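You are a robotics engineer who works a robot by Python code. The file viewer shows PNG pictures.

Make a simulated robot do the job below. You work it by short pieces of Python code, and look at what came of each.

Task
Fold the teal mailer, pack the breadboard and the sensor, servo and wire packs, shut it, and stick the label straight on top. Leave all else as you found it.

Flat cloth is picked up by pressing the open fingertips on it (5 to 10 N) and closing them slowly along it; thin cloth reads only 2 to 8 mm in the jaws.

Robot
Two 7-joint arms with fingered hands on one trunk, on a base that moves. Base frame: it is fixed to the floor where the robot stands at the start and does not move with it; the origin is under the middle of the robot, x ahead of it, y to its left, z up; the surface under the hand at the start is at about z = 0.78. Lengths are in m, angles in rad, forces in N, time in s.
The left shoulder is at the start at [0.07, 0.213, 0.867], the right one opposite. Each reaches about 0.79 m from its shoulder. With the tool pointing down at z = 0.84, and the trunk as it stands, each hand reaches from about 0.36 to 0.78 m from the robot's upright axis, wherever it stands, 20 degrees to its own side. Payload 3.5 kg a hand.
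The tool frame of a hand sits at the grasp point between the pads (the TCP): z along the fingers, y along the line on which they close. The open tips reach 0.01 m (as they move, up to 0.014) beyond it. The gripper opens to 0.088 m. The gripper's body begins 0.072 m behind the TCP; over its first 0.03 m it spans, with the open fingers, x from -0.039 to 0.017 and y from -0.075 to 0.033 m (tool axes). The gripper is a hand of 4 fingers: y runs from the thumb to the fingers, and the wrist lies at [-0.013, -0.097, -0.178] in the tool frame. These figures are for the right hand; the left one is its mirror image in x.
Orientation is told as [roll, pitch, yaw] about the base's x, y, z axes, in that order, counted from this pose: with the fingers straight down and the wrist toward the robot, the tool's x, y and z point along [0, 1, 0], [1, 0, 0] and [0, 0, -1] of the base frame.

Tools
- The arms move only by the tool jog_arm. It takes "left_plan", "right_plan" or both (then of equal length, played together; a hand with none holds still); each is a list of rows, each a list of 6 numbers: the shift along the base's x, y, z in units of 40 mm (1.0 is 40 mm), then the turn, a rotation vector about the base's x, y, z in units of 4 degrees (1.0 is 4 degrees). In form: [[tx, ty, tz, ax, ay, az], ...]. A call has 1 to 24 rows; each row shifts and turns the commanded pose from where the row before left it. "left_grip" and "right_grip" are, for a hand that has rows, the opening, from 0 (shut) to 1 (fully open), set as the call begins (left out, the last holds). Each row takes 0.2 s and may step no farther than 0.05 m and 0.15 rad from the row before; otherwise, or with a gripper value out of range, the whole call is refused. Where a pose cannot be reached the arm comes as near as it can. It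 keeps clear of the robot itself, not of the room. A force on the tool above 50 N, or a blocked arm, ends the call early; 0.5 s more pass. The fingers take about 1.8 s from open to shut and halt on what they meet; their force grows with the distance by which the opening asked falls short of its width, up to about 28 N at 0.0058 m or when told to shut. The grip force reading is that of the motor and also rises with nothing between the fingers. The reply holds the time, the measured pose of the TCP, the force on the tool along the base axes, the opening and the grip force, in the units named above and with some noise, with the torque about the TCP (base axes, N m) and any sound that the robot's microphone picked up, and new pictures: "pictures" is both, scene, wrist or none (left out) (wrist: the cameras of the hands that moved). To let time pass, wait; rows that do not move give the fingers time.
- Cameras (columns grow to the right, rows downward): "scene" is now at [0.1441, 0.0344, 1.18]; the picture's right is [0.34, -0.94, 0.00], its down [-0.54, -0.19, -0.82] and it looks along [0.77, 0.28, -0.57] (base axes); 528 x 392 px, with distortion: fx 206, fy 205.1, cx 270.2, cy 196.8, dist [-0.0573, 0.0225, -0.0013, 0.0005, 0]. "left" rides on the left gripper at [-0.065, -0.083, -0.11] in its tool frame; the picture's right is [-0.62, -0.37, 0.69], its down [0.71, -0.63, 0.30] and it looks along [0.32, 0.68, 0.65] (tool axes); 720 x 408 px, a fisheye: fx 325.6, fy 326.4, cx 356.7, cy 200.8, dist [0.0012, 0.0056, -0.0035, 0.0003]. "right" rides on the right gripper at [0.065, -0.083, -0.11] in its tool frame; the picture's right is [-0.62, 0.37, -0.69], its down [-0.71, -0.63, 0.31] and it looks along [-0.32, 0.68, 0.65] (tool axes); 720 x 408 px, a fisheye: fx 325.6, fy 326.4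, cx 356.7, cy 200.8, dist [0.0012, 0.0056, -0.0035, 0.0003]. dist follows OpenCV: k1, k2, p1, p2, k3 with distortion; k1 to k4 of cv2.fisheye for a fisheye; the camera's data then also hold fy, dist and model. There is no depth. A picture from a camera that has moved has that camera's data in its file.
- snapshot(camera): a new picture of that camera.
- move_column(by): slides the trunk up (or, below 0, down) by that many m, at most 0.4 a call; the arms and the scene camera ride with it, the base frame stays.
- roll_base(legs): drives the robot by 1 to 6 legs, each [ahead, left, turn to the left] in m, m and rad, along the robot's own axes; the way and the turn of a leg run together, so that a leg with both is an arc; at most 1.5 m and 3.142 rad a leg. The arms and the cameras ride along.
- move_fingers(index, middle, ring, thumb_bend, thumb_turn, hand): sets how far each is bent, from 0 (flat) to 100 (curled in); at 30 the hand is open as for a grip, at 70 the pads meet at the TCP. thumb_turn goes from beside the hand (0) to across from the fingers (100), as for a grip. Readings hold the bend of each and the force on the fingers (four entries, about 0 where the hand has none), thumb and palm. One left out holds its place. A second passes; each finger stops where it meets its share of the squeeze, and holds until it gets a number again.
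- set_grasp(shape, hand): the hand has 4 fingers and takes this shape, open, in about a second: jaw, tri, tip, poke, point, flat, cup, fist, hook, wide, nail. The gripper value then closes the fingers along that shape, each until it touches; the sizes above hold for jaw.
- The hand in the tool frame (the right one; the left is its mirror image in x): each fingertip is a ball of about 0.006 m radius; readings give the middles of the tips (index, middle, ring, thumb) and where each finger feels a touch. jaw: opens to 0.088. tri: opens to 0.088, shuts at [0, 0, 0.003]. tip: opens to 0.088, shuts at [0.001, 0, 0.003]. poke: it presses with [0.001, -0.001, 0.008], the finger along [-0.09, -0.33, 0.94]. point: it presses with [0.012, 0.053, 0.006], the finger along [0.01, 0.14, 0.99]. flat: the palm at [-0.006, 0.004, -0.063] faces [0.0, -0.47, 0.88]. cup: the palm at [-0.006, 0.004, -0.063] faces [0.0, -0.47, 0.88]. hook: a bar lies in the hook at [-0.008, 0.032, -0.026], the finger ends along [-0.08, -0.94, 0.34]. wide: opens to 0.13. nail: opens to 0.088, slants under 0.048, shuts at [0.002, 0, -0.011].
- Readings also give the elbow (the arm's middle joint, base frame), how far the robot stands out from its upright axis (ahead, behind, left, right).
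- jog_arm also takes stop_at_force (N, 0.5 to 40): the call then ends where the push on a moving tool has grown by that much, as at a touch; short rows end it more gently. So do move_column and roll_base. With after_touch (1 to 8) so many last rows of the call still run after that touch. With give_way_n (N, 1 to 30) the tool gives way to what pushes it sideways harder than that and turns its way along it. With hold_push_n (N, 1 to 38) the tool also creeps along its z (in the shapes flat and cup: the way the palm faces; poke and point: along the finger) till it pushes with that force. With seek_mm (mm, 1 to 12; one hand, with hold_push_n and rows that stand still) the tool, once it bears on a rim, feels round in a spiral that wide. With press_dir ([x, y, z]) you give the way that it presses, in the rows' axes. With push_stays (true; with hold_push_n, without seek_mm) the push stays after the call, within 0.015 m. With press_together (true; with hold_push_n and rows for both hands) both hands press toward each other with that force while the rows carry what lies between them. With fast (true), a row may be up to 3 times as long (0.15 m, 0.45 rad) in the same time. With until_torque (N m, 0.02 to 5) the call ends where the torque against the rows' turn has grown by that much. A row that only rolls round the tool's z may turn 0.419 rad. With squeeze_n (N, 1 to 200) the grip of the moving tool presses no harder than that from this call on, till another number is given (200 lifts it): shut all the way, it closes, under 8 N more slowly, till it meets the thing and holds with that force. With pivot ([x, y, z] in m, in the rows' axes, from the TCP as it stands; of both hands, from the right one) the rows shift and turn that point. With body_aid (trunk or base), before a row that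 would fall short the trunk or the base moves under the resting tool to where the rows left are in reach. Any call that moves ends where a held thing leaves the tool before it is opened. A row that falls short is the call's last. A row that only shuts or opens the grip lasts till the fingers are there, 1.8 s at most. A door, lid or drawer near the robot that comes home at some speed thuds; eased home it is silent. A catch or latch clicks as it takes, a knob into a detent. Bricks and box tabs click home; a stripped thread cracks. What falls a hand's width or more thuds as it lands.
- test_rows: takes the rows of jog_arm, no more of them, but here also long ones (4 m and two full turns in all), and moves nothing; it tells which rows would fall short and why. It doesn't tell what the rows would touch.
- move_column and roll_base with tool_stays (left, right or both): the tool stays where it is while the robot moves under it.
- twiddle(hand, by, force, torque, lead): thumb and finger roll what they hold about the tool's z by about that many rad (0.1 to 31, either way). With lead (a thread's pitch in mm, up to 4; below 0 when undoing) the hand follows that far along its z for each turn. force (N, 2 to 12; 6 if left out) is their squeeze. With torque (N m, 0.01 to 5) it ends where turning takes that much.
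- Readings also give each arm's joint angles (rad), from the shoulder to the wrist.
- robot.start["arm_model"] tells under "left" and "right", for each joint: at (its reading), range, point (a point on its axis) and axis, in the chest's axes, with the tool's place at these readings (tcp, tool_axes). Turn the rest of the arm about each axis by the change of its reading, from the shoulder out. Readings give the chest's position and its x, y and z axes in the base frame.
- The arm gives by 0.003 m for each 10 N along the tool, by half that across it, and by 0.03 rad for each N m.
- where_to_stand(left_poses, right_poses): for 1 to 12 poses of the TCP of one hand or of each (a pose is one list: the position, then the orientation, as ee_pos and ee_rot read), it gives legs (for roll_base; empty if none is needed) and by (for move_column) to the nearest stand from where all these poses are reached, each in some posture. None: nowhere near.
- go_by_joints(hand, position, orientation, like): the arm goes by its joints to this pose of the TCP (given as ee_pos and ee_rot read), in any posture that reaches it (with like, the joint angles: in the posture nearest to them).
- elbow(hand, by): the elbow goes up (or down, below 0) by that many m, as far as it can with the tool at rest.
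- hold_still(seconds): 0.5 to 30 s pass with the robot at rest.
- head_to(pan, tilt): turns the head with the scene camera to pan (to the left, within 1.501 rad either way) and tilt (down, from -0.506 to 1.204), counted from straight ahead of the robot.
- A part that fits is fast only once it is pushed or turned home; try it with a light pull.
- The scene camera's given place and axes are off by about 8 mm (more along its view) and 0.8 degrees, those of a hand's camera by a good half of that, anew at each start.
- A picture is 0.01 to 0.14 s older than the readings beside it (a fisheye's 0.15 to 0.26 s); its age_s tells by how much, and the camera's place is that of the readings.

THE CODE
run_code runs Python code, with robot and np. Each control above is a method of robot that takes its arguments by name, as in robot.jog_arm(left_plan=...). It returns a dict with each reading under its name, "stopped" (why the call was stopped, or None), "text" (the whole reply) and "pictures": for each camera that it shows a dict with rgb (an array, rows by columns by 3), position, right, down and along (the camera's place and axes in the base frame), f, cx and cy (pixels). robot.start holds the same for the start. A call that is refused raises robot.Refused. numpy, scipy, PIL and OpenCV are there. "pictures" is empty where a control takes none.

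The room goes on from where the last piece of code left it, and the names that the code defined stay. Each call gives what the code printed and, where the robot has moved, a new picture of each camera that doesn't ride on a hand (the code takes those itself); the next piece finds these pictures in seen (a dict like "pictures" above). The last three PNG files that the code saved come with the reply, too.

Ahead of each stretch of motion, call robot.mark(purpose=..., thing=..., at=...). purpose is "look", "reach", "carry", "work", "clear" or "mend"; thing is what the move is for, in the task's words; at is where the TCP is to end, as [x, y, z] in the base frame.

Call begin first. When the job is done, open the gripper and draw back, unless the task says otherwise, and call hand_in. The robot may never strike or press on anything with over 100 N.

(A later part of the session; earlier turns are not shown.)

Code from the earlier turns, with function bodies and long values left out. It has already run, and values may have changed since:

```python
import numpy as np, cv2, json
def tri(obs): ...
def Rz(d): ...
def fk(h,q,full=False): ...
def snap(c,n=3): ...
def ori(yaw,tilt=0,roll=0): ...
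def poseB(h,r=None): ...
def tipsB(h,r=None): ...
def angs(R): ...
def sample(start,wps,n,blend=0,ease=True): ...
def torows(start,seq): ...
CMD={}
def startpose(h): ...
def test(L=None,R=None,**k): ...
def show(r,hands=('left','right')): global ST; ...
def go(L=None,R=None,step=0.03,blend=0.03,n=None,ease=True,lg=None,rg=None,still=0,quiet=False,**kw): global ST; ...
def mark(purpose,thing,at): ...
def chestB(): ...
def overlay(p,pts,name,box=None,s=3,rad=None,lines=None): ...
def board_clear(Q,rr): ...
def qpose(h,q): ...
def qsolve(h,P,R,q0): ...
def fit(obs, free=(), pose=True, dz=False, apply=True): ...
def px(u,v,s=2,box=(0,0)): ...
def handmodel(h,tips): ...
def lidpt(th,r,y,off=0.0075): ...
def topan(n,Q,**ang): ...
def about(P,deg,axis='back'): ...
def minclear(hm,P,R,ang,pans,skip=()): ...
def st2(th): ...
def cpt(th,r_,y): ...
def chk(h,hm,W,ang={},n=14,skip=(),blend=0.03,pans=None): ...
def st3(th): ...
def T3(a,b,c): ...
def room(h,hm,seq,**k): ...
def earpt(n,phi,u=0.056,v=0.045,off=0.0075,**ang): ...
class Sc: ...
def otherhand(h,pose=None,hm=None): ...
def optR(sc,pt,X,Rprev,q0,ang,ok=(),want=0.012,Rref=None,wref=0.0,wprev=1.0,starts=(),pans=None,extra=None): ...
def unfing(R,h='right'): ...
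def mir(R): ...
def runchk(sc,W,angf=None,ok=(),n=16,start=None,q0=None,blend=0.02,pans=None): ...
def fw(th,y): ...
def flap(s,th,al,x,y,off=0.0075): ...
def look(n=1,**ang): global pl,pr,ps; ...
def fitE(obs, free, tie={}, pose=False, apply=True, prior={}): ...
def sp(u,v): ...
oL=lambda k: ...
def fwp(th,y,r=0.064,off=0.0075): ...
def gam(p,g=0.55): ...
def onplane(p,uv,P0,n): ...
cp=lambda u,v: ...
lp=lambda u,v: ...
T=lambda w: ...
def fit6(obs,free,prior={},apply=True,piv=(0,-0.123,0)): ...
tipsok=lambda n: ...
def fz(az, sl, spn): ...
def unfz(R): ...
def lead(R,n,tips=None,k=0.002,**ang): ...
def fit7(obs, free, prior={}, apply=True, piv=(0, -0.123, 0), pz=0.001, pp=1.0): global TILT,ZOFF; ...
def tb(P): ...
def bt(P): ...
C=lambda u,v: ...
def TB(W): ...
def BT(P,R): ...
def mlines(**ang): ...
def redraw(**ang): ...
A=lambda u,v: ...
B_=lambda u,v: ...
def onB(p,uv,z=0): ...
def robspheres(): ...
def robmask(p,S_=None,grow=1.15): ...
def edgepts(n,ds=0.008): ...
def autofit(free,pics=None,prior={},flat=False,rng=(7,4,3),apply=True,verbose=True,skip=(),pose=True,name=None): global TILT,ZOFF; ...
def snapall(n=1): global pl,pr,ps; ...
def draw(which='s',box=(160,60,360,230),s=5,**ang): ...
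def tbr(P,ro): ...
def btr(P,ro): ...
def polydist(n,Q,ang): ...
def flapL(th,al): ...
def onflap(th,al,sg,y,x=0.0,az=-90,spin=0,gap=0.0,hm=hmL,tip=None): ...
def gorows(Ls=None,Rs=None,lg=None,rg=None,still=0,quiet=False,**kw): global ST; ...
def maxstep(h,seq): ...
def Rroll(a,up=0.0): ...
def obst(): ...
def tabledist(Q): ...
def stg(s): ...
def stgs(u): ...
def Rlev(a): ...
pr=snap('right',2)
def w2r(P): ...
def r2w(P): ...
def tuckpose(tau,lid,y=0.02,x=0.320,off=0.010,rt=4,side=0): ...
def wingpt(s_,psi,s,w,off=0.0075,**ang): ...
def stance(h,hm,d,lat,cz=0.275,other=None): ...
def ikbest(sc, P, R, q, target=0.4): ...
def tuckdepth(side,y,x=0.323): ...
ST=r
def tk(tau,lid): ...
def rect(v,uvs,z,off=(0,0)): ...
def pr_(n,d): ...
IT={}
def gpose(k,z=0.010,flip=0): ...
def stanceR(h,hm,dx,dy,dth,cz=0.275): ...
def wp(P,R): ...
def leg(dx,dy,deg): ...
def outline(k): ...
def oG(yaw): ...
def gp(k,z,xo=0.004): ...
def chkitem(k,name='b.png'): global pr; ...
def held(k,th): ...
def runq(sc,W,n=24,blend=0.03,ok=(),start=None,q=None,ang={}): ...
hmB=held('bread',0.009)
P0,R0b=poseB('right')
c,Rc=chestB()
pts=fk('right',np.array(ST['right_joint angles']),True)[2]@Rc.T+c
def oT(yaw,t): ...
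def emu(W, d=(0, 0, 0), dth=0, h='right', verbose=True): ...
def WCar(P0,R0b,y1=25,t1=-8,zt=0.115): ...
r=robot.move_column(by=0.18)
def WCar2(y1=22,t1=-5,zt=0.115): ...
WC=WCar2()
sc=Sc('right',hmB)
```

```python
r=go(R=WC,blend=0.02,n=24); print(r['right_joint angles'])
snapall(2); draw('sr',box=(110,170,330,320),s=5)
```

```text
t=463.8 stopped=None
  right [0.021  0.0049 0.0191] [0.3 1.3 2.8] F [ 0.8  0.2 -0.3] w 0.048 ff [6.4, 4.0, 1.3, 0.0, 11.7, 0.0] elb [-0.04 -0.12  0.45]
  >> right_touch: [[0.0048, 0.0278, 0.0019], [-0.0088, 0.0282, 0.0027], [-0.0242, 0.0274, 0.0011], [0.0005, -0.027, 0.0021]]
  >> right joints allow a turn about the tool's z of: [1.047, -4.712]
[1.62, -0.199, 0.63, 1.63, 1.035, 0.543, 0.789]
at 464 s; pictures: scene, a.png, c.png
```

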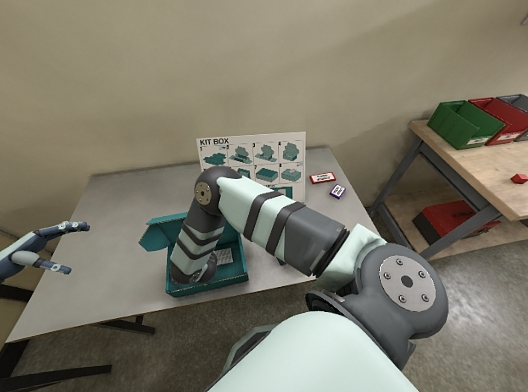

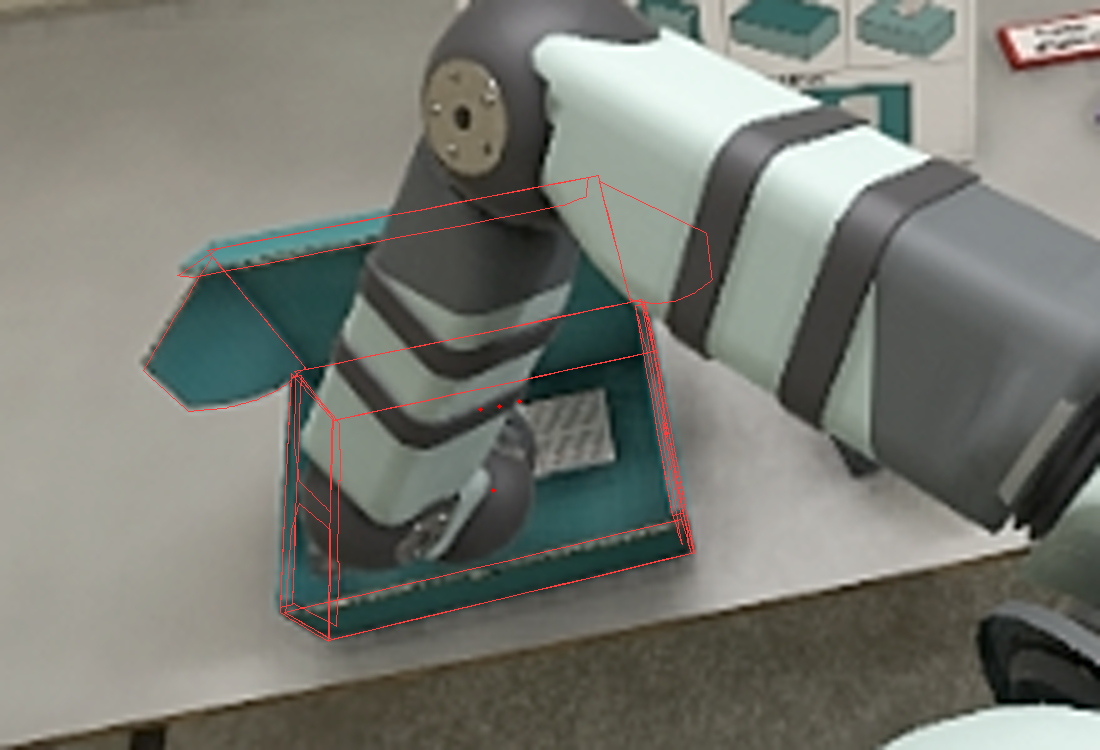

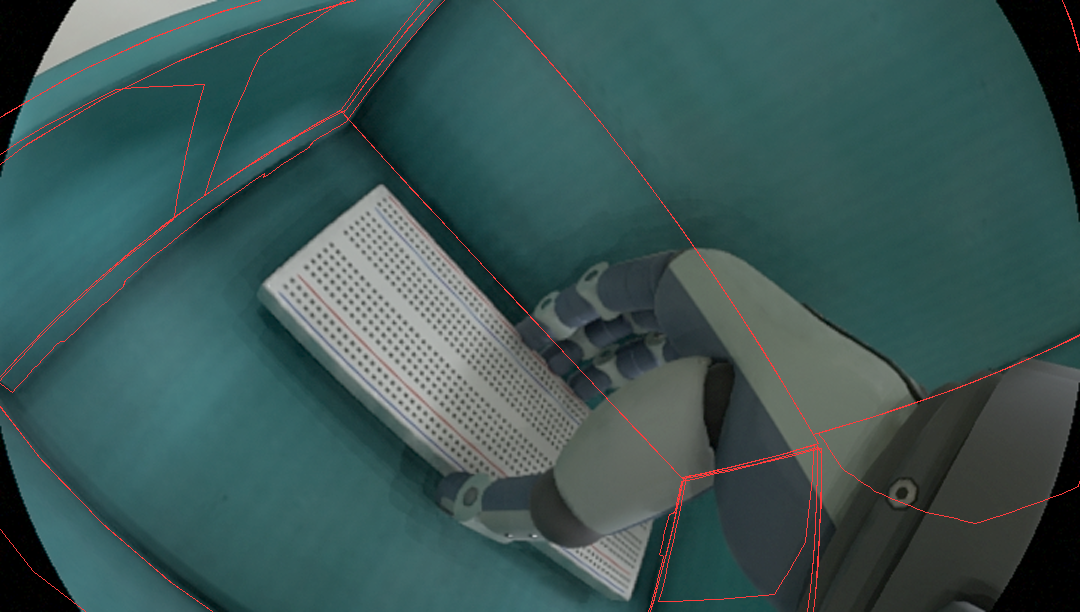

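```python
r=go(R=[(np.array([0.023,0.004,0.0075]),oG(0))],n=4,ease=False,stop_at_force=2.0)
P0,R0b=poseB('right')
def jawhm(w): return handmodel('right',[[0.005,w/2+0.006,0.0035],[-0.009,w/2+0.006,0.0035],[-0.023,w/2+0.007,0.0005],[0,-w/2-0.007,0.002]])
Pg,Rg=gp('sensor',0.028); print(Pg,angs(Rg))
WS=[(P0+[0,0,0.05],R0b),(np.array([0.005,-0.01,0.10]),oG(5)),(np.array([-0.02,-0.11,0.11]),oT(35,-3)),(np.array([-0.015,-0.22,0.11]),oT(62,-3)),(np.array([0.06,-0.27,0.11]),oG(80)),(Pg+[0,0,0.07],Rg),(Pg,Rg)]
sc=Sc('right',jawhm(0.062)); q=runq(sc,WS,n=32,blend=0.02); test(R=WS,blend=0.02)
```

```text
t=465.3 stopped=stopped in row 4 (right hand): the force on the tool changed by as much as was asked; the commanded pose now lies on the row's line, as far along as the tool got
  right [0.0226 0.0043 0.0102] [0.3 1.3 2.7] F [ 0.7 -0.4 -1.3] w 0.0486 ff [5.7, 4.1, 1.4, 0.0, 11.2, 0.1] elb [-0.05 -0.11  0.44]
  >> right_touch: [[0.005, 0.028, 0.0032], [-0.0096, 0.028, 0.0028], [-0.0229, 0.0283, -0.0001], [-0.0002, -0.0273, 0.0014]]
  >> right joints allow a turn about the tool's z of: [1.047, -4.712]
  >> stopped in row 4 (right hand): the force on the tool changed by as much as was asked; the commanded pose now lies on the row's line, as far along as the tool got
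[ 0.1245 -0.2651  0.028 ] [87.1  1.   3. ]
[(3.6, 'back', 'ring'), (4.0, 'back', 'ring'), (4.4, 'lid', 'ring'), (5.8, 'lid', 'ring'), (10.4, 'lid', 'ring'), (16.4, 'lid', 'ring'), (17.9, 'brR', 'midtip'), (12.6, 'wingR', 'palm'), (6.6, 'wingR', 'ring'), (4.3, 'wingR', 'ring'), (12.4, 'wingR', 'ring'), (19.3, 'wingR', 'ring'), (19.7, 'room', 'midtip'), (19.8, 'room', 'thumbtip'), (19.8, 'table', 'thumbtip')]
jm 0.13 err 0.0 [ 1.26  1.14  1.24  1.37  0.5  -0.5  -2.28]
21 rows: every row is in reach
right fingertips at the last pose, as now bent (base frame): [[0.762, 0.193, 0.809], [0.775, 0.196, 0.808], [0.789, 0.199, 0.81], [0.78, 0.133, 0.808]]
at 465 s; pictures: scene
```

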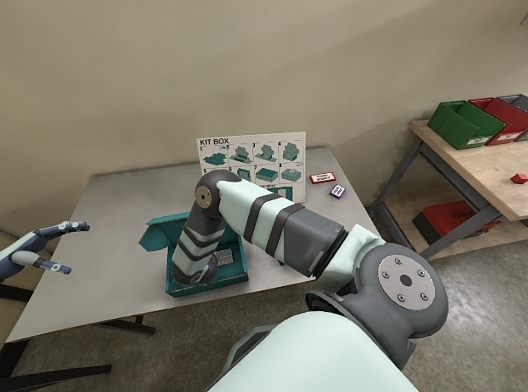

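```python
pre=[(P0+[0,0,z],R0b) for z in (0,0.0,0.002)]
WS=[(P0+[-0.002,0,0.05],R0b),(np.array([0.003,-0.01,0.10]),oG(5)),(np.array([-0.032,-0.11,0.11]),oT(38,-3)),(np.array([-0.028,-0.22,0.11]),oT(66,-3)),(np.array([0.06,-0.275,0.11]),oG(82)),(Pg+[0,0,0.07],Rg),(Pg,Rg)]
q=runq(sc,WS,n=32,blend=0.02)
Rs=pre+sample(pre[-1],WS,21,0.02); print(maxstep('right',Rs))
t=robot.test_rows(right_plan=torows(startpose('right'),Rs))['text']; print(t)
if 'every row' in t:
    mark('reach','sensor pack',gp('sensor',0.008)[0])
    r=gorows(Rs=Rs,rg=0.70); chkitem('sensor'); ps=snap('scene',3); draw('s',box=(110,170,330,320),s=5)
```

```text
[(4.0, 'back', 'ring'), (4.9, 'back', 'ring'), (5.9, 'lid', 'ring'), (8.2, 'lid', 'ring'), (13.5, 'lid', 'ring'), (19.7, 'lid', 'ring'), (18.0, 'brR', 'midtip'), (18.7, 'brR', 'idxtip'), (18.0, 'wingR', 'ring'), (19.3, 'room', 'midtip'), (19.8, 'table', 'thumbtip')]
jm 0.1 err 0.0 [ 1.68  0.95  0.39  1.4  -0.14 -0.55 -1.87]
(np.float64(0.038), np.float64(0.133))
every row is in reach
right fingertips at the last pose, as now bent (base frame): [[0.761, 0.193, 0.809], [0.775, 0.196, 0.808], [0.789, 0.199, 0.81], [0.78, 0.133, 0.809]]
t=471.4 stopped=None
  right [ 0.1238 -0.2648  0.0293] [86.8  1.   3.5] F [ 0.3 -0.4  0.5] w 0.0616 ff [0.1, 0.0, 0.0, 0.0, 0.0, 0.1] elb [-0.01 -0.43  0.45]
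  >> right joints allow a turn about the tool's z of: [3.665, -2.793]
at 471 s; pictures: scene, b.png, a.png
```

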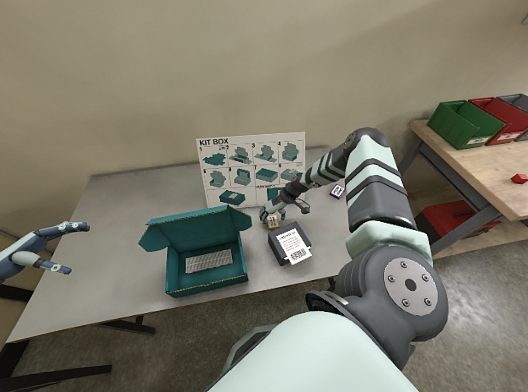

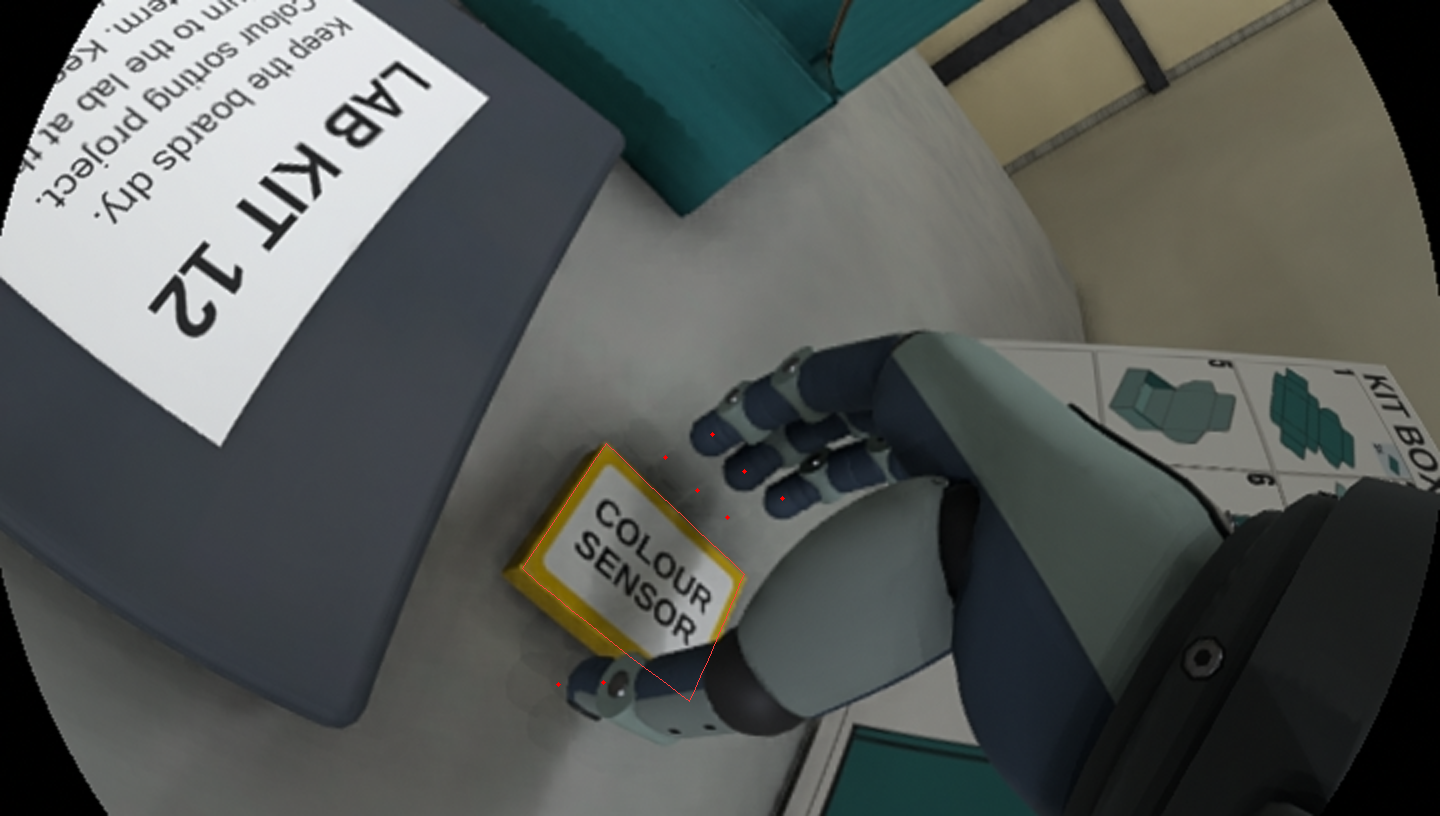

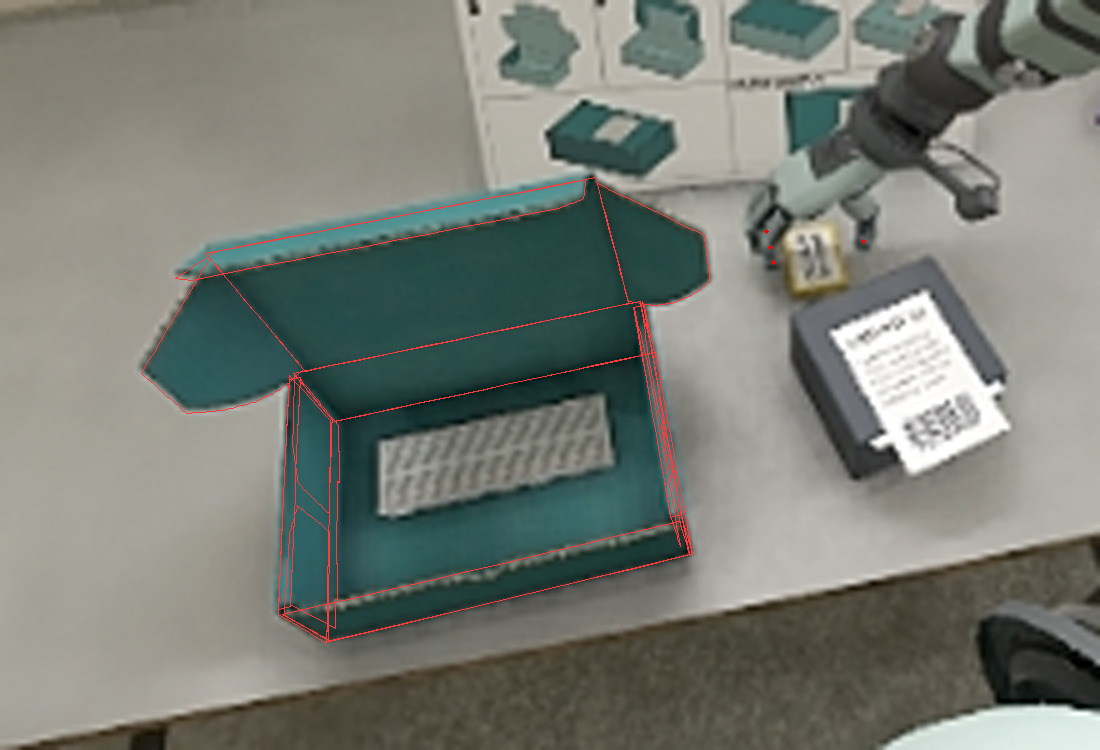

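```python
pr471=pr; ps471=ps
P,R=gp('sensor',0.0085)
r=go(R=[(P,R)],n=4,ease=False,stop_at_force=4.0)
r=robot.jog_arm(right_plan=[[0.]*6],right_grip=0.0,squeeze_n=10); show(r,['right']); print(tipsB('right').round(4))
chkitem('sensor'); pr473=pr
hmS=held('sensor',0.012); P0,R0b=poseB('right'); sc=Sc('right',hmS)
PS_=np.array([-0.0405,0.045,0.011])
WC=[(P0+[0,0,0.085],R0b),(np.array([0.06,-0.275,0.11]),oG(87)),(np.array([-0.025,-0.23,0.11]),oT(87,0)),(np.array([-0.035,-0.10,0.11]),oG(88)),(PS_+[0,-0.005,0.09],oG(90)),(PS_+[0,0,0.009],oG(90))]
q=runq(sc,WC,n=32,blend=0.02); test(R=WC,blend=0.02)
```

```text
t=472.7 stopped=None
  right [ 0.1233 -0.2664  0.0092] [86.8  1.   3.4] F [-0.1  0.1  0.2] w 0.0616 ff [0.0, 0.0, 0.0, 0.0, 0.1, 0.0] elb [-0.   -0.43  0.44]
  >> right joints allow a turn about the tool's z of: [3.491, -2.618]
t=475.0 stopped=None
  right [ 0.1235 -0.2648  0.009 ] [86.8  0.9  3.4] F [ 0.5 -0.4  0.8] w 0.0394 ff [5.2, 3.1, 1.1, 0.0, 9.6, 0.1] elb [-0.   -0.43  0.44]
  >> right_touch: [[0.0066, 0.0224, 0.0028], [-0.0091, 0.0207, 0.0025], [-0.0229, 0.021, 0.0003], [-0.0001, -0.0232, 0.0025]]
  >> right joints allow a turn about the tool's z of: [3.491, -2.618]
[[ 0.1198 -0.2392  0.0067]
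 [ 0.1335 -0.2395  0.0056]
 [ 0.1479 -0.2406  0.0084]
 [ 0.1204 -0.2922  0.0051]]
[(9.1, 'table', 'thumbtip'), (19.4, 'room', 'item'), (13.0, 'room', 'item'), (16.4, 'room', 'item'), (19.5, 'room', 'item'), (19.3, 'room', 'item'), (19.4, 'room', 'item'), (19.7, 'room', 'item'), (19.5, 'brR', 'item'), (18.8, 'brR', 'item'), (17.8, 'brR', 'thumbtip'), (19.8, 'tuck', 'wrist'), (12.2, 'tuck', 'wrist'), (7.0, 'tuck', 'wrist'), (7.1, 'tuck', 'wrist'), (7.6, 'tuck', 'wrist'), (9.6, 'tuck', 'arm'), (-1.5, 'tuck', 'arm'), (-8.2, 'tuck', 'arm'), (-9.6, 'tuck', 'arm'), (-6.7, 'tuck', 'arm'), (-1.3, 'tuck', 'arm')]
jm 0.3 err 0.0 [ 1.72 -0.1   0.2   1.65 -0.42  0.23 -1.06]
20 rows: every row is in reach
right fingertips at the last pose, as now bent (base frame): [[0.518, 0.438, 0.8], [0.531, 0.442, 0.8], [0.545, 0.446, 0.802], [0.536, 0.389, 0.799]]
at 475 s; pictures: scene, b.png
```

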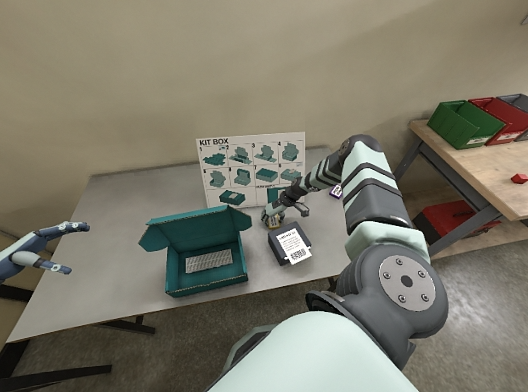

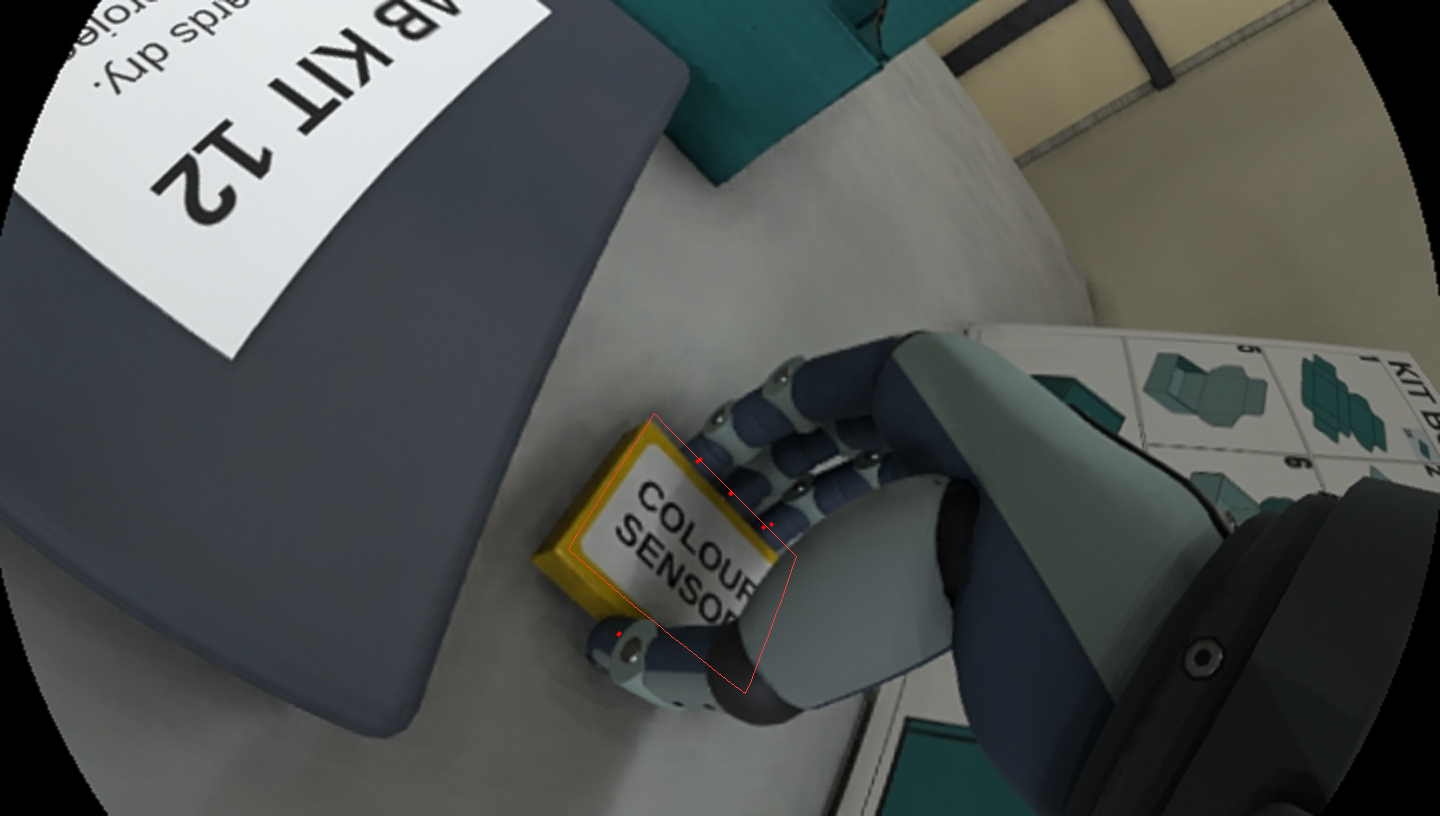

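```python
PS_=np.array([-0.0415,-0.045,0.011])
WC=[(P0+[0.004,0,0.085],R0b),(np.array([0.06,-0.275,0.112]),oG(87)),(np.array([-0.03,-0.23,0.112]),oT(87,0)),(np.array([-0.04,-0.12,0.11]),oG(88)),(PS_+[0,-0.005,0.088],oG(90)),(PS_+[0,0,0.009],oG(90))]
q=runq(sc,WC,n=32,blend=0.02); test(R=WC,blend=0.02)
for dq in (-0.5,0,0.5):
    q_=q.copy(); q_[2]+=dq; q_,e,mg,D=sc.ev(*WC[-1],q_,{}); pts=fk('right',q_,True)[2]@sc.Rc.T+sc.c; print(q_.round(2),pts[3].round(2),sc.worst(D,3))
```

```text
[(7.7, 'table', 'thumbtip'), (17.6, 'table', 'thumbtip'), (14.6, 'room', 'item'), (16.8, 'room', 'item'), (19.4, 'brR', 'item'), (19.0, 'brR', 'item'), (17.4, 'brR', 'item'), (13.7, 'brR', 'thumbtip'), (16.5, 'brR', 'thumbtip'), (19.2, 'front', 'item'), (15.2, 'front', 'item'), (14.7, 'front', 'item'), (14.5, 'front', 'item'), (14.3, 'front', 'item'), (14.1, 'front', 'item'), (13.9, 'front', 'item'), (9.0, 'base', 'thumbtip')]
jm 0.3 err 0.0 [ 1.74 -0.09 -0.11  1.84 -0.76  0.33 -1.21]
18 rows: every row is in reach
right fingertips at the last pose, as now bent (base frame): [[0.541, 0.352, 0.801], [0.555, 0.355, 0.8], [0.568, 0.359, 0.802], [0.559, 0.303, 0.8]]
[ 1.71 -0.25 -0.28  1.82 -0.93  0.4  -1.11] [-0.04 -0.12  0.47] [(9.0, 'base', 'thumbtip'), (10.5, 'table', 'thumbtip'), (13.7, 'front', 'item')]
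[ 1.74 -0.09 -0.11  1.84 -0.76  0.33 -1.21] [-0.01 -0.16  0.47] [(9.0, 'base', 'thumbtip'), (10.5, 'table', 'thumbtip'), (13.7, 'front', 'item')]
[ 1.74  0.05  0.04  1.85 -0.61  0.28 -1.3 ] [ 0.   -0.19  0.48] [(9.0, 'base', 'thumbtip'), (10.5, 'table', 'thumbtip'), (13.7, 'front', 'item')]
at 475 s; pictures: scene
```

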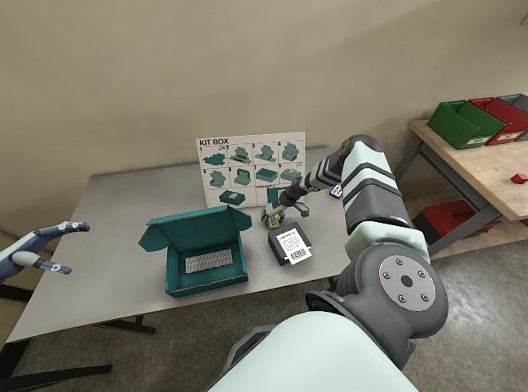

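```python
mark('carry','sensor pack',PS_)
WC[-1]=(PS_+[0,0,0.011],oG(90))
r=go(R=WC,blend=0.02,n=21)
pr=snap('right',2); draw('r')
```

```text
t=480.3 stopped=None
  right [-0.0429 -0.0455  0.0236] [89.7  0.7  3.2] F [-0.2  0.9  0.6] w 0.0394 ff [5.3, 3.0, 1.2, 0.1, 9.4, 0.1] elb [ 0.02 -0.3   0.45]
  >> right_touch: [[0.0074, 0.0207, 0.0029], [-0.0086, 0.0218, 0.0031], [-0.0229, 0.0204, -0.0009], [0.0004, -0.0231, 0.0021]]
  >> right joints allow a turn about the tool's z of: [1.222, -2.269]
at 480 s; pictures: scene, c.png
```

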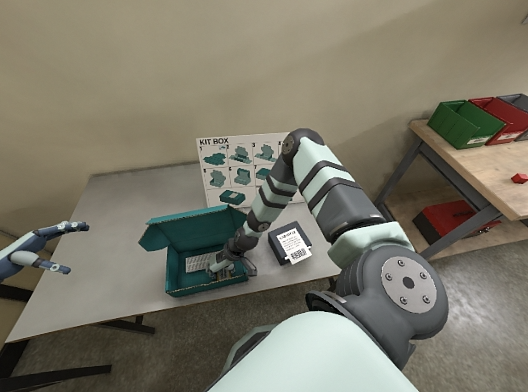

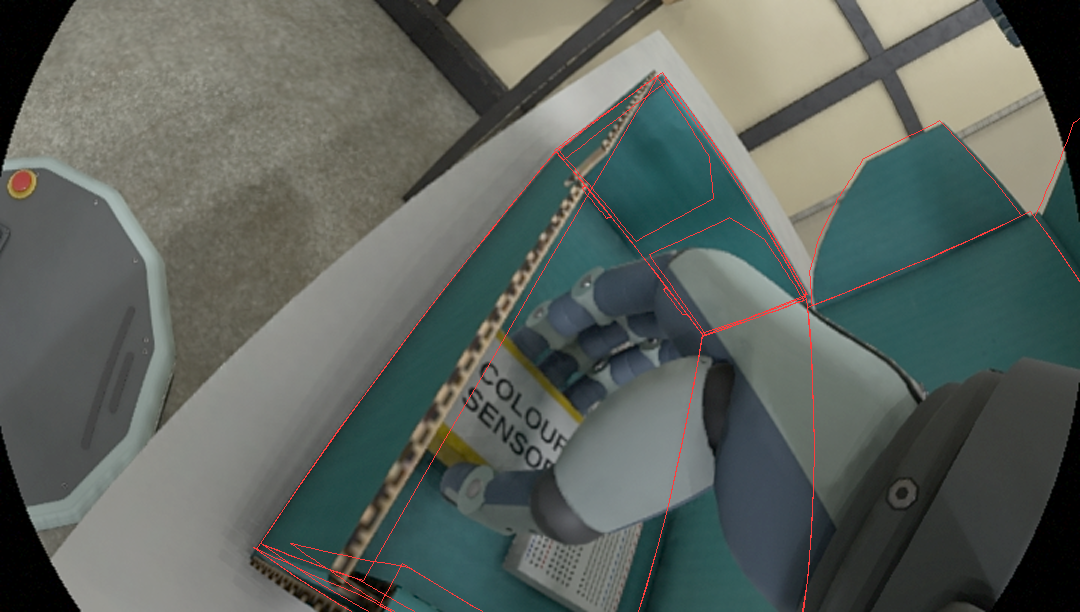

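```python
r=go(R=[(np.array([-0.040,-0.045,0.009]),oG(90))],n=4,ease=False,stop_at_force=3.0)
P0,R0b=poseB('right')
Pg,Rg=gp('servo',0.13); print(Pg,angs(Rg))
pre=[(P0+[0,0,z],R0b) for z in (0,0.0,0.002)]
WS=[(P0+[0,0,0.092],R0b),(np.array([-0.04,-0.14,0.115]),oG(85)),(np.array([-0.022,-0.25,0.115]),oG(76)),(np.array([0.07,-0.44,0.125]),oG(52)),(Pg,Rg)]
sc=Sc('right',jawhm(0.066)); q=runq(sc,WS,n=32,blend=0.03)
Rs=pre+sample(pre[-1],WS,21,0.03); print(maxstep('right',Rs))
t=robot.test_rows(right_plan=torows(startpose('right'),Rs))['text']; print(t)
```

```text
t=482.0 stopped=stopped in row 4 (right hand): the force on the tool changed by as much as was asked; the commanded pose now lies on the row's line, as far along as the tool got
  right [-0.0397 -0.0453  0.0116] [89.8  0.7  3. ] F [0.3 0.4 1. ] w 0.0393 ff [5.2, 3.2, 1.3, 0.1, 9.6, 0.0] elb [ 0.02 -0.29  0.44]
  >> right_touch: [[0.0057, 0.0204, 0.0028], [-0.009, 0.0216, 0.0028], [-0.0223, 0.0196, -0.0001], [-0.0001, -0.0241, 0.0024]]
  >> right joints allow a turn about the tool's z of: [1.047, -2.269]
  >> stopped in row 4 (right hand): the force on the tool changed by as much as was asked; the commanded pose now lies on the row's line, as far along as the tool got
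[ 0.2066 -0.5903  0.13  ] [37.1  1.   3. ]
[(13.9, 'base', 'midtip'), (14.9, 'inR', 'thumb'), (14.9, 'inR', 'thumb'), (16.3, 'inR', 'thumb'), (17.1, 'brR', 'thumbtip')]
jm 0.25 err 0.0 [ 1.54  1.31  0.33  0.58 -0.62 -0.9  -1.01]
(np.float64(0.044), np.float64(0.086))
every row is in reach
right fingertips at the last pose, as now bent (base frame): [[0.953, -0.104, 0.909], [0.964, -0.113, 0.908], [0.975, -0.121, 0.911], [0.925, -0.149, 0.909]]
at 482 s; pictures: scene
```

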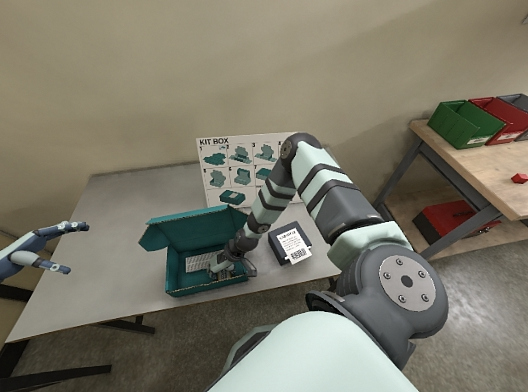

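```python
Pg,Rg=gp('servo',0.112)
WS[-1]=(Pg,Rg); Rs=pre+sample(pre[-1],WS,21,0.03)
t=robot.test_rows(right_plan=torows(startpose('right'),Rs))['text']; print(t)
if 'every row' in t:
    mark('reach','servo pack',gp('servo',0.009)[0])
    r=gorows(Rs=Rs,rg=0.76)
    pr=snap('right',3); pr487=pr; overlay(gam(pr,1.0),[],'c.png',s=2,lines=outline('servo')+outline('wire'))
    r=robot.move_column(by=-0.08); CMD.clear(); show(r,['right'])
    chkitem('servo'); pr489=pr; ps=snap('scene',3); draw('s',box=(90,170,310,330),s=5)
```

```text
every row is in reach
right fingertips at the last pose, as now bent (base frame): [[0.953, -0.105, 0.891], [0.964, -0.113, 0.89], [0.975, -0.121, 0.893], [0.925, -0.149, 0.891]]
t=488.6 stopped=None
  right [ 0.2064 -0.5928  0.1111] [36.9  1.1  3.2] F [ 0.2 -0.3 -0.6] w 0.0674 ff [0.0, 0.0, 0.0, 0.1, 0.1, 0.0] elb [-0.08 -0.52  0.41]
  >> right joints allow a turn about the tool's z of: [0.0, 0.0]
t=490.1 stopped=None
  right [ 0.2084 -0.5922  0.0314] [36.9  1.1  3.2] F [-0.2 -0.3  0.4] w 0.0674 ff [0.0, 0.0, 0.0, 0.0, 0.0, 0.0] elb [-0.08 -0.52  0.34]
at 490 s; pictures: scene, c.png, b.png, a.png
```

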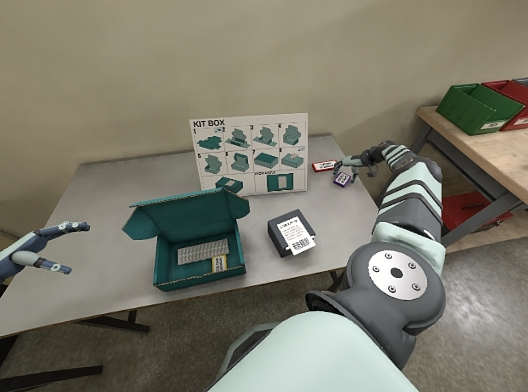

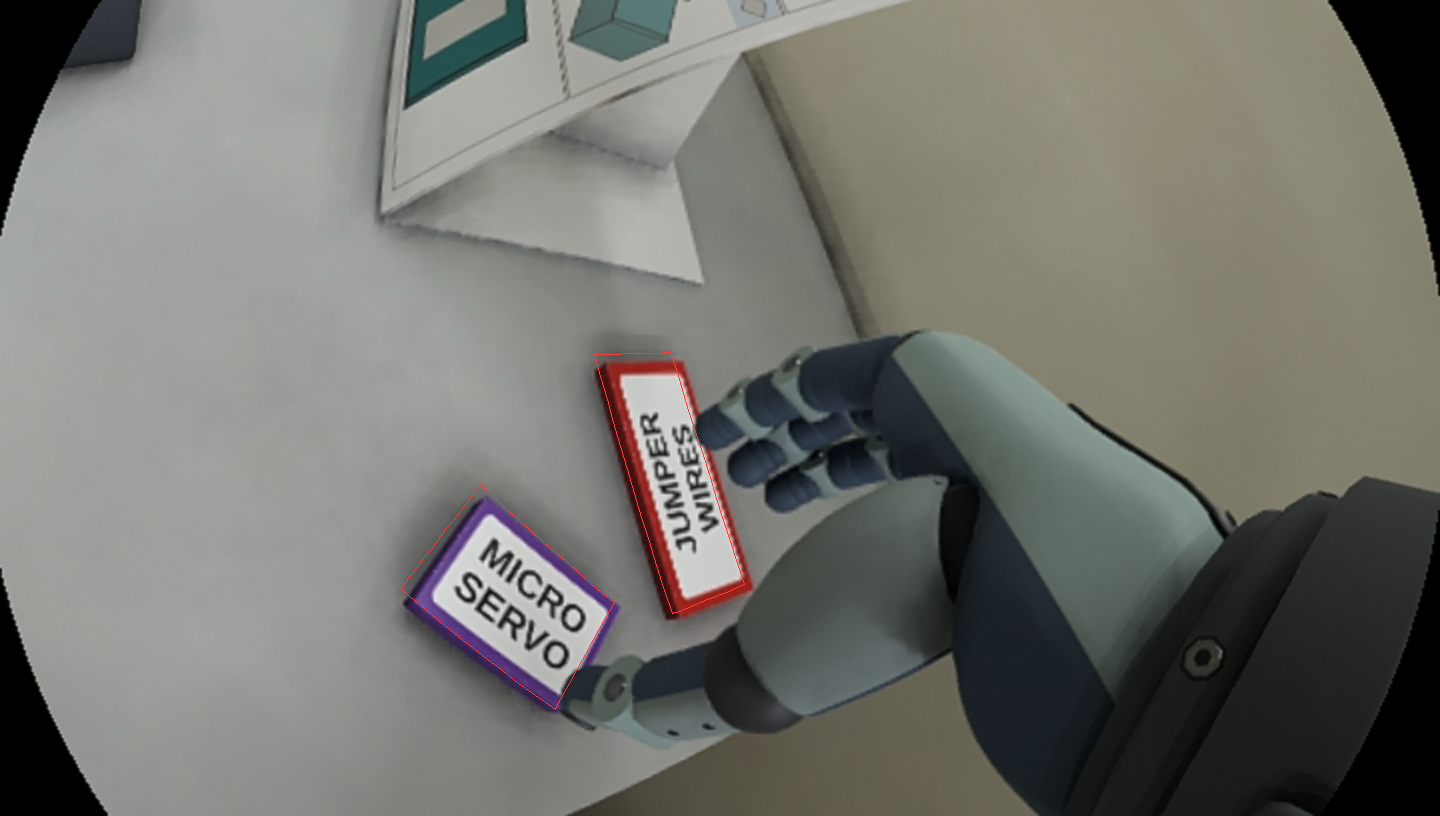

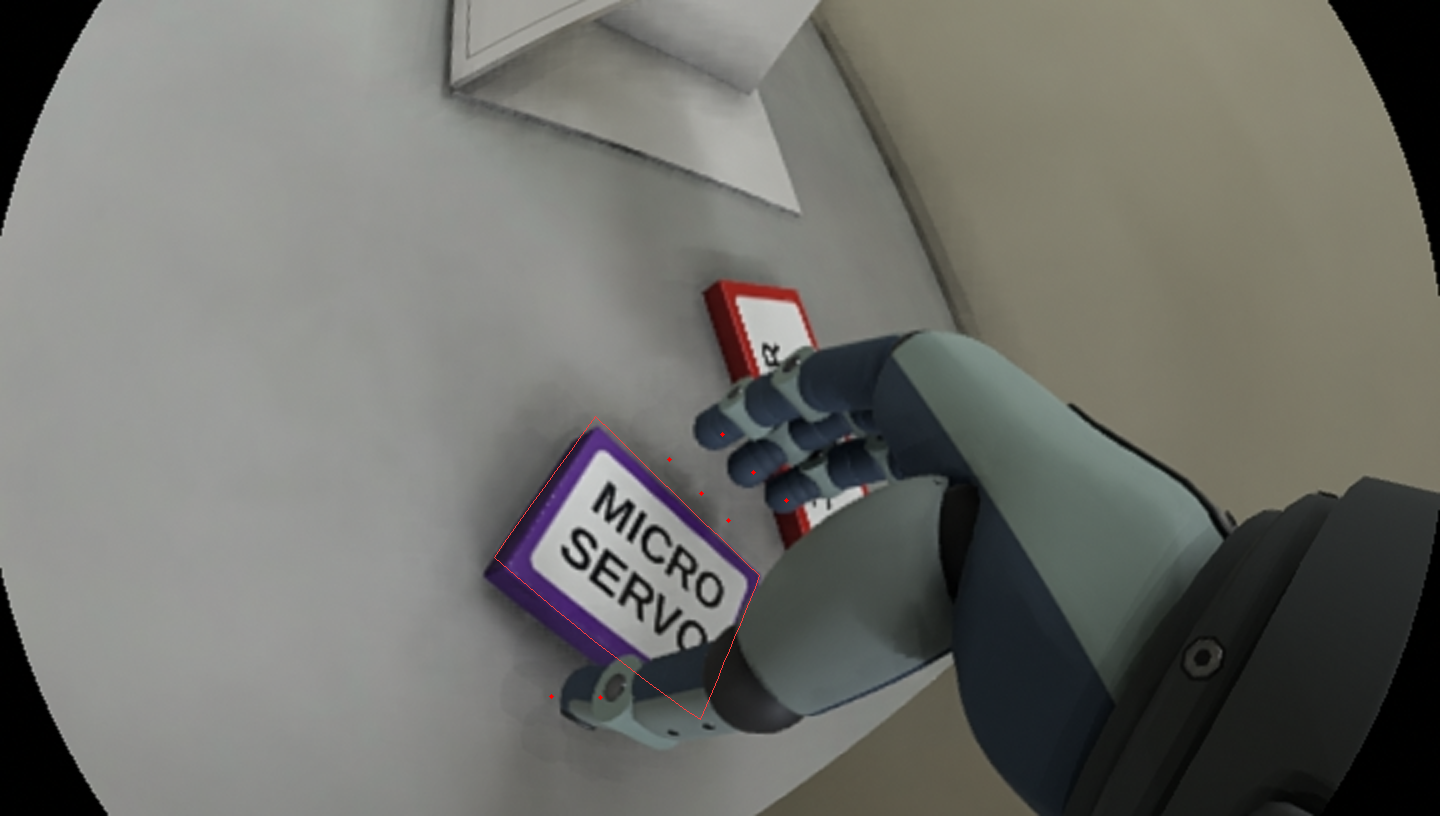

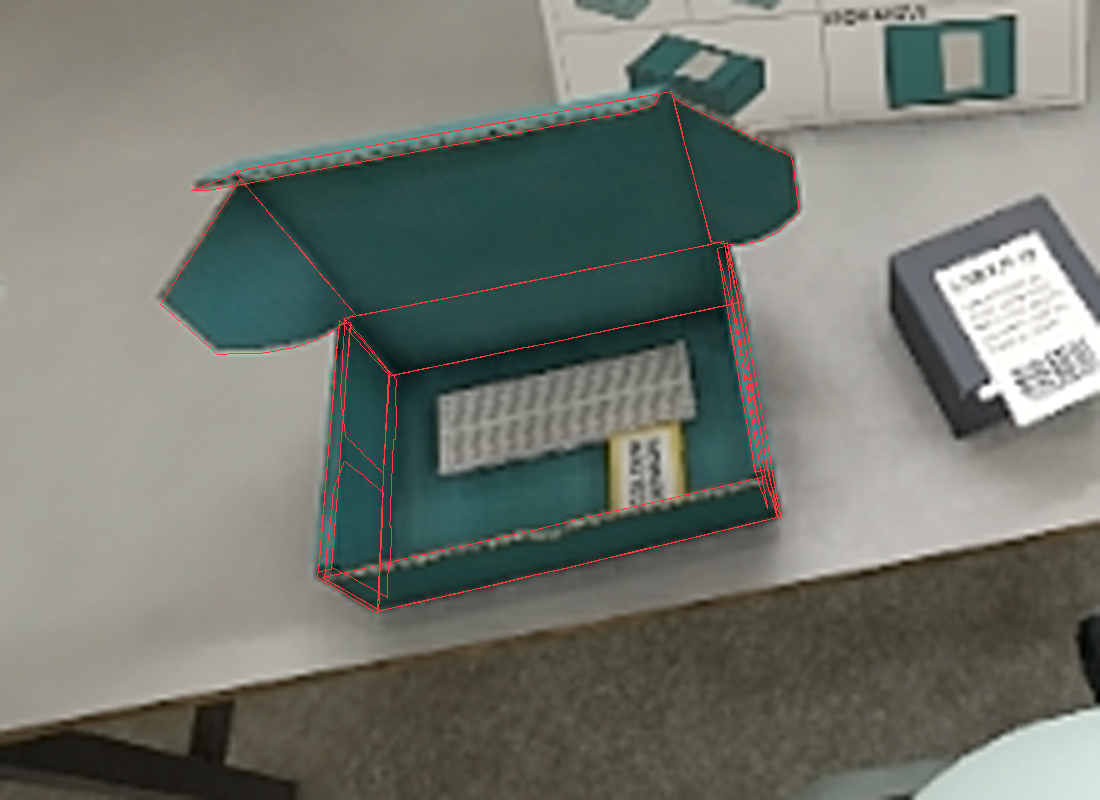

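```python
print(tri([(pr487,px(605,363)),(pr489,px(721,281))]), tri([(pr487,px(487,496)),(pr489,px(600,425))]))
d=rect(pr487,[px(*u) for u in [(605,363),(683,361),(752,588),(678,616)]],0.793); print(d['c'],d['L'],d['W'],d['an']); IT['wire'].update(c=d['c'],an=d['an'],L=d['L'],W=d['W'])
d=rect(pr487,[px(*u) for u in [(487,496),(620,606),(558,712),(410,600)]],0.795); print(d['c'],d['L'],d['W'],d['an']); IT['servo'].update(c=d['c'],an=d['an'])
P,R=gp('servo',0.0095); print(P); test(R=[(P,R)],n=4)
r=go(R=[(P,R)],n=4,ease=False,stop_at_force=5.0)
if not r['stopped']:
    r=robot.jog_arm(right_plan=[[0.]*6],right_grip=0.0,squeeze_n=10); show(r,['right']); print(tipsB('right').round(4))
chkitem('servo')
```

```text
(array([ 0.9945, -0.0218,  0.7926]), [array([-0.5, -0.7]), array([0.6, 0.9])]) (array([ 0.9349, -0.0916,  0.7966]), [array([-0.8, -1.2]), array([1. , 1.7])])
[ 1.0336 -0.0733  0.793 ] 0.11802660896218072 0.049828550952433937 -75.57679325829048
[ 0.9491 -0.1319  0.795 ] 0.0684611434266609 0.050543466669236155 -35.77320199550388
[ 0.2093 -0.5937  0.0095]
4 rows: every row is in reach
right fingertips at the last pose, as now bent (base frame): [[0.962, -0.093, 0.789], [0.974, -0.103, 0.789], [0.985, -0.109, 0.792], [0.919, -0.162, 0.788]]
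t=491.6 stopped=None
  right [ 0.2085 -0.593   0.0084] [38.6  1.3  3. ] F [-0.2  0.6  0.2] w 0.0674 ff [0.0, 0.0, 0.1, 0.0, 0.0, 0.1] elb [-0.08 -0.51  0.3 ]
  >> right joints allow a turn about the tool's z of: [0.0, 0.0]
t=493.2 stopped=None
  right [ 0.2086 -0.5932  0.0085] [38.5  1.1  3. ] F [ 0.1 -0.3 -0.1] w 0.044 ff [4.8, 2.9, 1.2, 0.0, 8.8, 0.1] elb [-0.08 -0.51  0.3 ]
  >> right_touch: [[0.0056, 0.0239, 0.0026], [-0.0091, 0.024, 0.0036], [-0.0225, 0.0227, 0.0009], [-0.0006, -0.0264, 0.0031]]
  >> right joints allow a turn about the tool's z of: [0.0, 0.0]
[[ 0.2271 -0.5711  0.006 ]
 [ 0.2359 -0.5829  0.0061]
 [ 0.2442 -0.5946  0.0073]
 [ 0.1845 -0.6108  0.0047]]
at 493 s; pictures: scene, b.png
```

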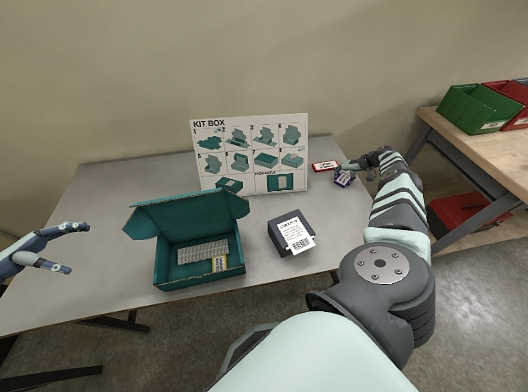

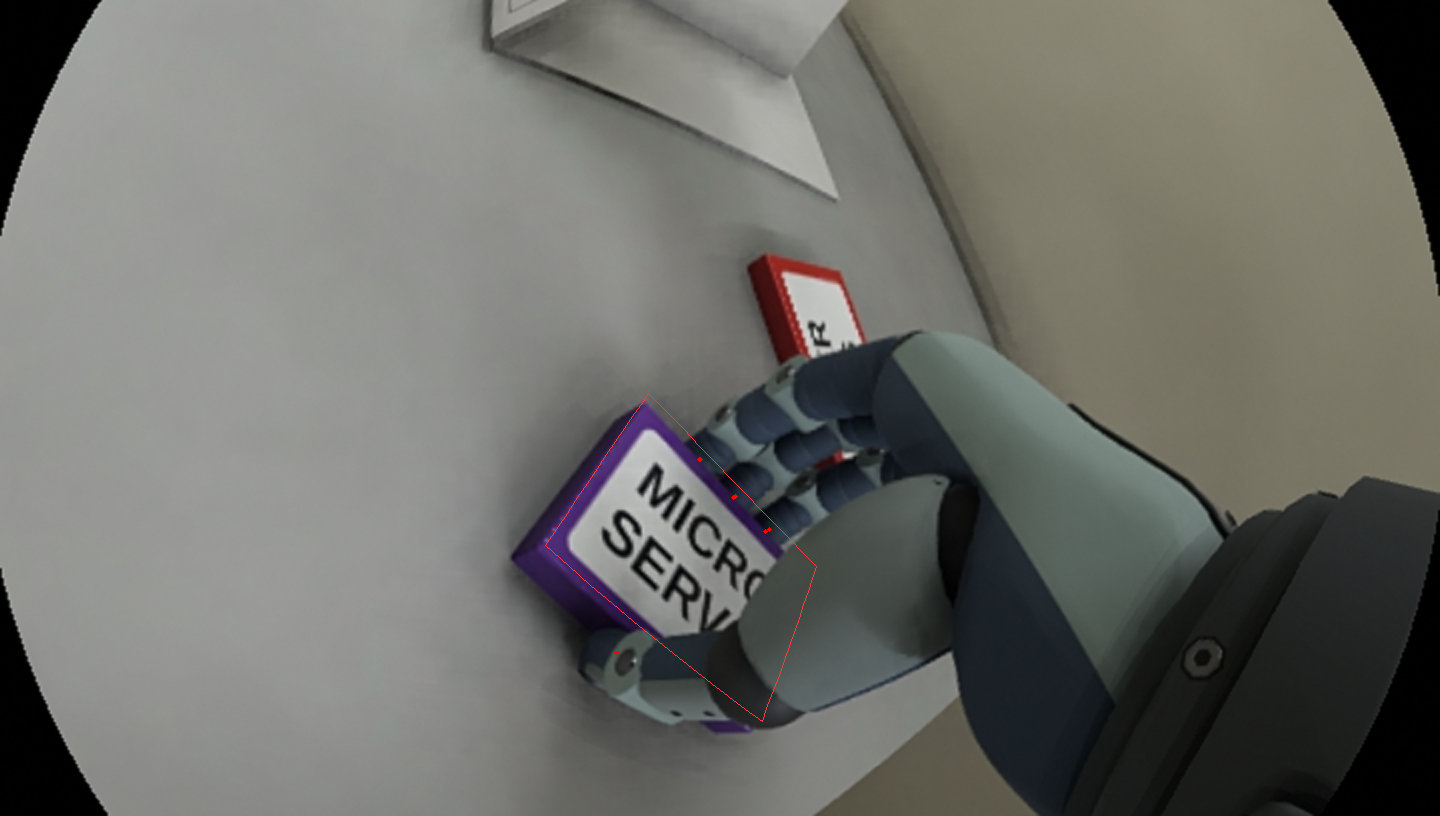

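```python
hmV=held('servo',0.014)
PV=np.array([0.022,-0.055,0.0195])
mark('carry','servo pack',PV)
r=robot.move_column(by=0.08); CMD.clear(); show(r,['right'])
WC=[(np.array([0.08,-0.45,0.122]),oT(32,-2)),(np.array([0.01,-0.30,0.12]),oT(26,-4)),(np.array([-0.028,-0.19,0.115]),oT(22,-5)),(np.array([-0.022,-0.095,0.11]),oT(10,-3)),(PV+[-0.014,0,0.075],oG(1)),(PV+[-0.001,0,0.04],oG(0)),(PV+[0,0,0.010],oG(0))]
sc=Sc('right',hmV); q=runq(sc,WC,n=36,blend=0.02)
Rs=sample(startpose('right'),WC,24,0.02); print(maxstep('right',Rs))
t=robot.test_rows(right_plan=torows(startpose('right'),Rs))['text']; print(t)
```

```text
t=494.8 stopped=None
  right [ 0.2074 -0.5939  0.0876] [38.6  1.1  3.2] F [-0.8  0.2 -0.5] w 0.044 ff [5.0, 3.3, 1.5, 0.0, 9.8, 0.0] elb [-0.08 -0.52  0.38]
  >> right_touch: [[0.0051, 0.0241, 0.0036], [-0.0092, 0.0232, 0.0026], [-0.0222, 0.0221, 0.0003], [0.0001, -0.0255, 0.0034]]
[(14.8, 'wingR', 'ring'), (19.7, 'brR', 'item'), (18.8, 'brR', 'item'), (17.0, 'brR', 'item'), (12.4, 'brR', 'item'), (13.2, 'brR', 'item'), (18.5, 'inR', 'item'), (19.3, 'lid', 'mid'), (14.7, 'lid', 'mid'), (12.4, 'lid', 'mid'), (11.6, 'back', 'mid'), (10.9, 'back', 'mid')]
jm 0.02 err 0.002 [ 1.68 -0.1   0.56  1.84  1.    0.64  0.86]
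(np.float64(0.037), np.float64(0.085))
every row is in reach
right fingertips at the last pose, as now bent (base frame): [[0.641, 0.351, 0.812], [0.645, 0.338, 0.811], [0.649, 0.324, 0.813], [0.587, 0.332, 0.811]]
at 495 s; pictures: scene
```

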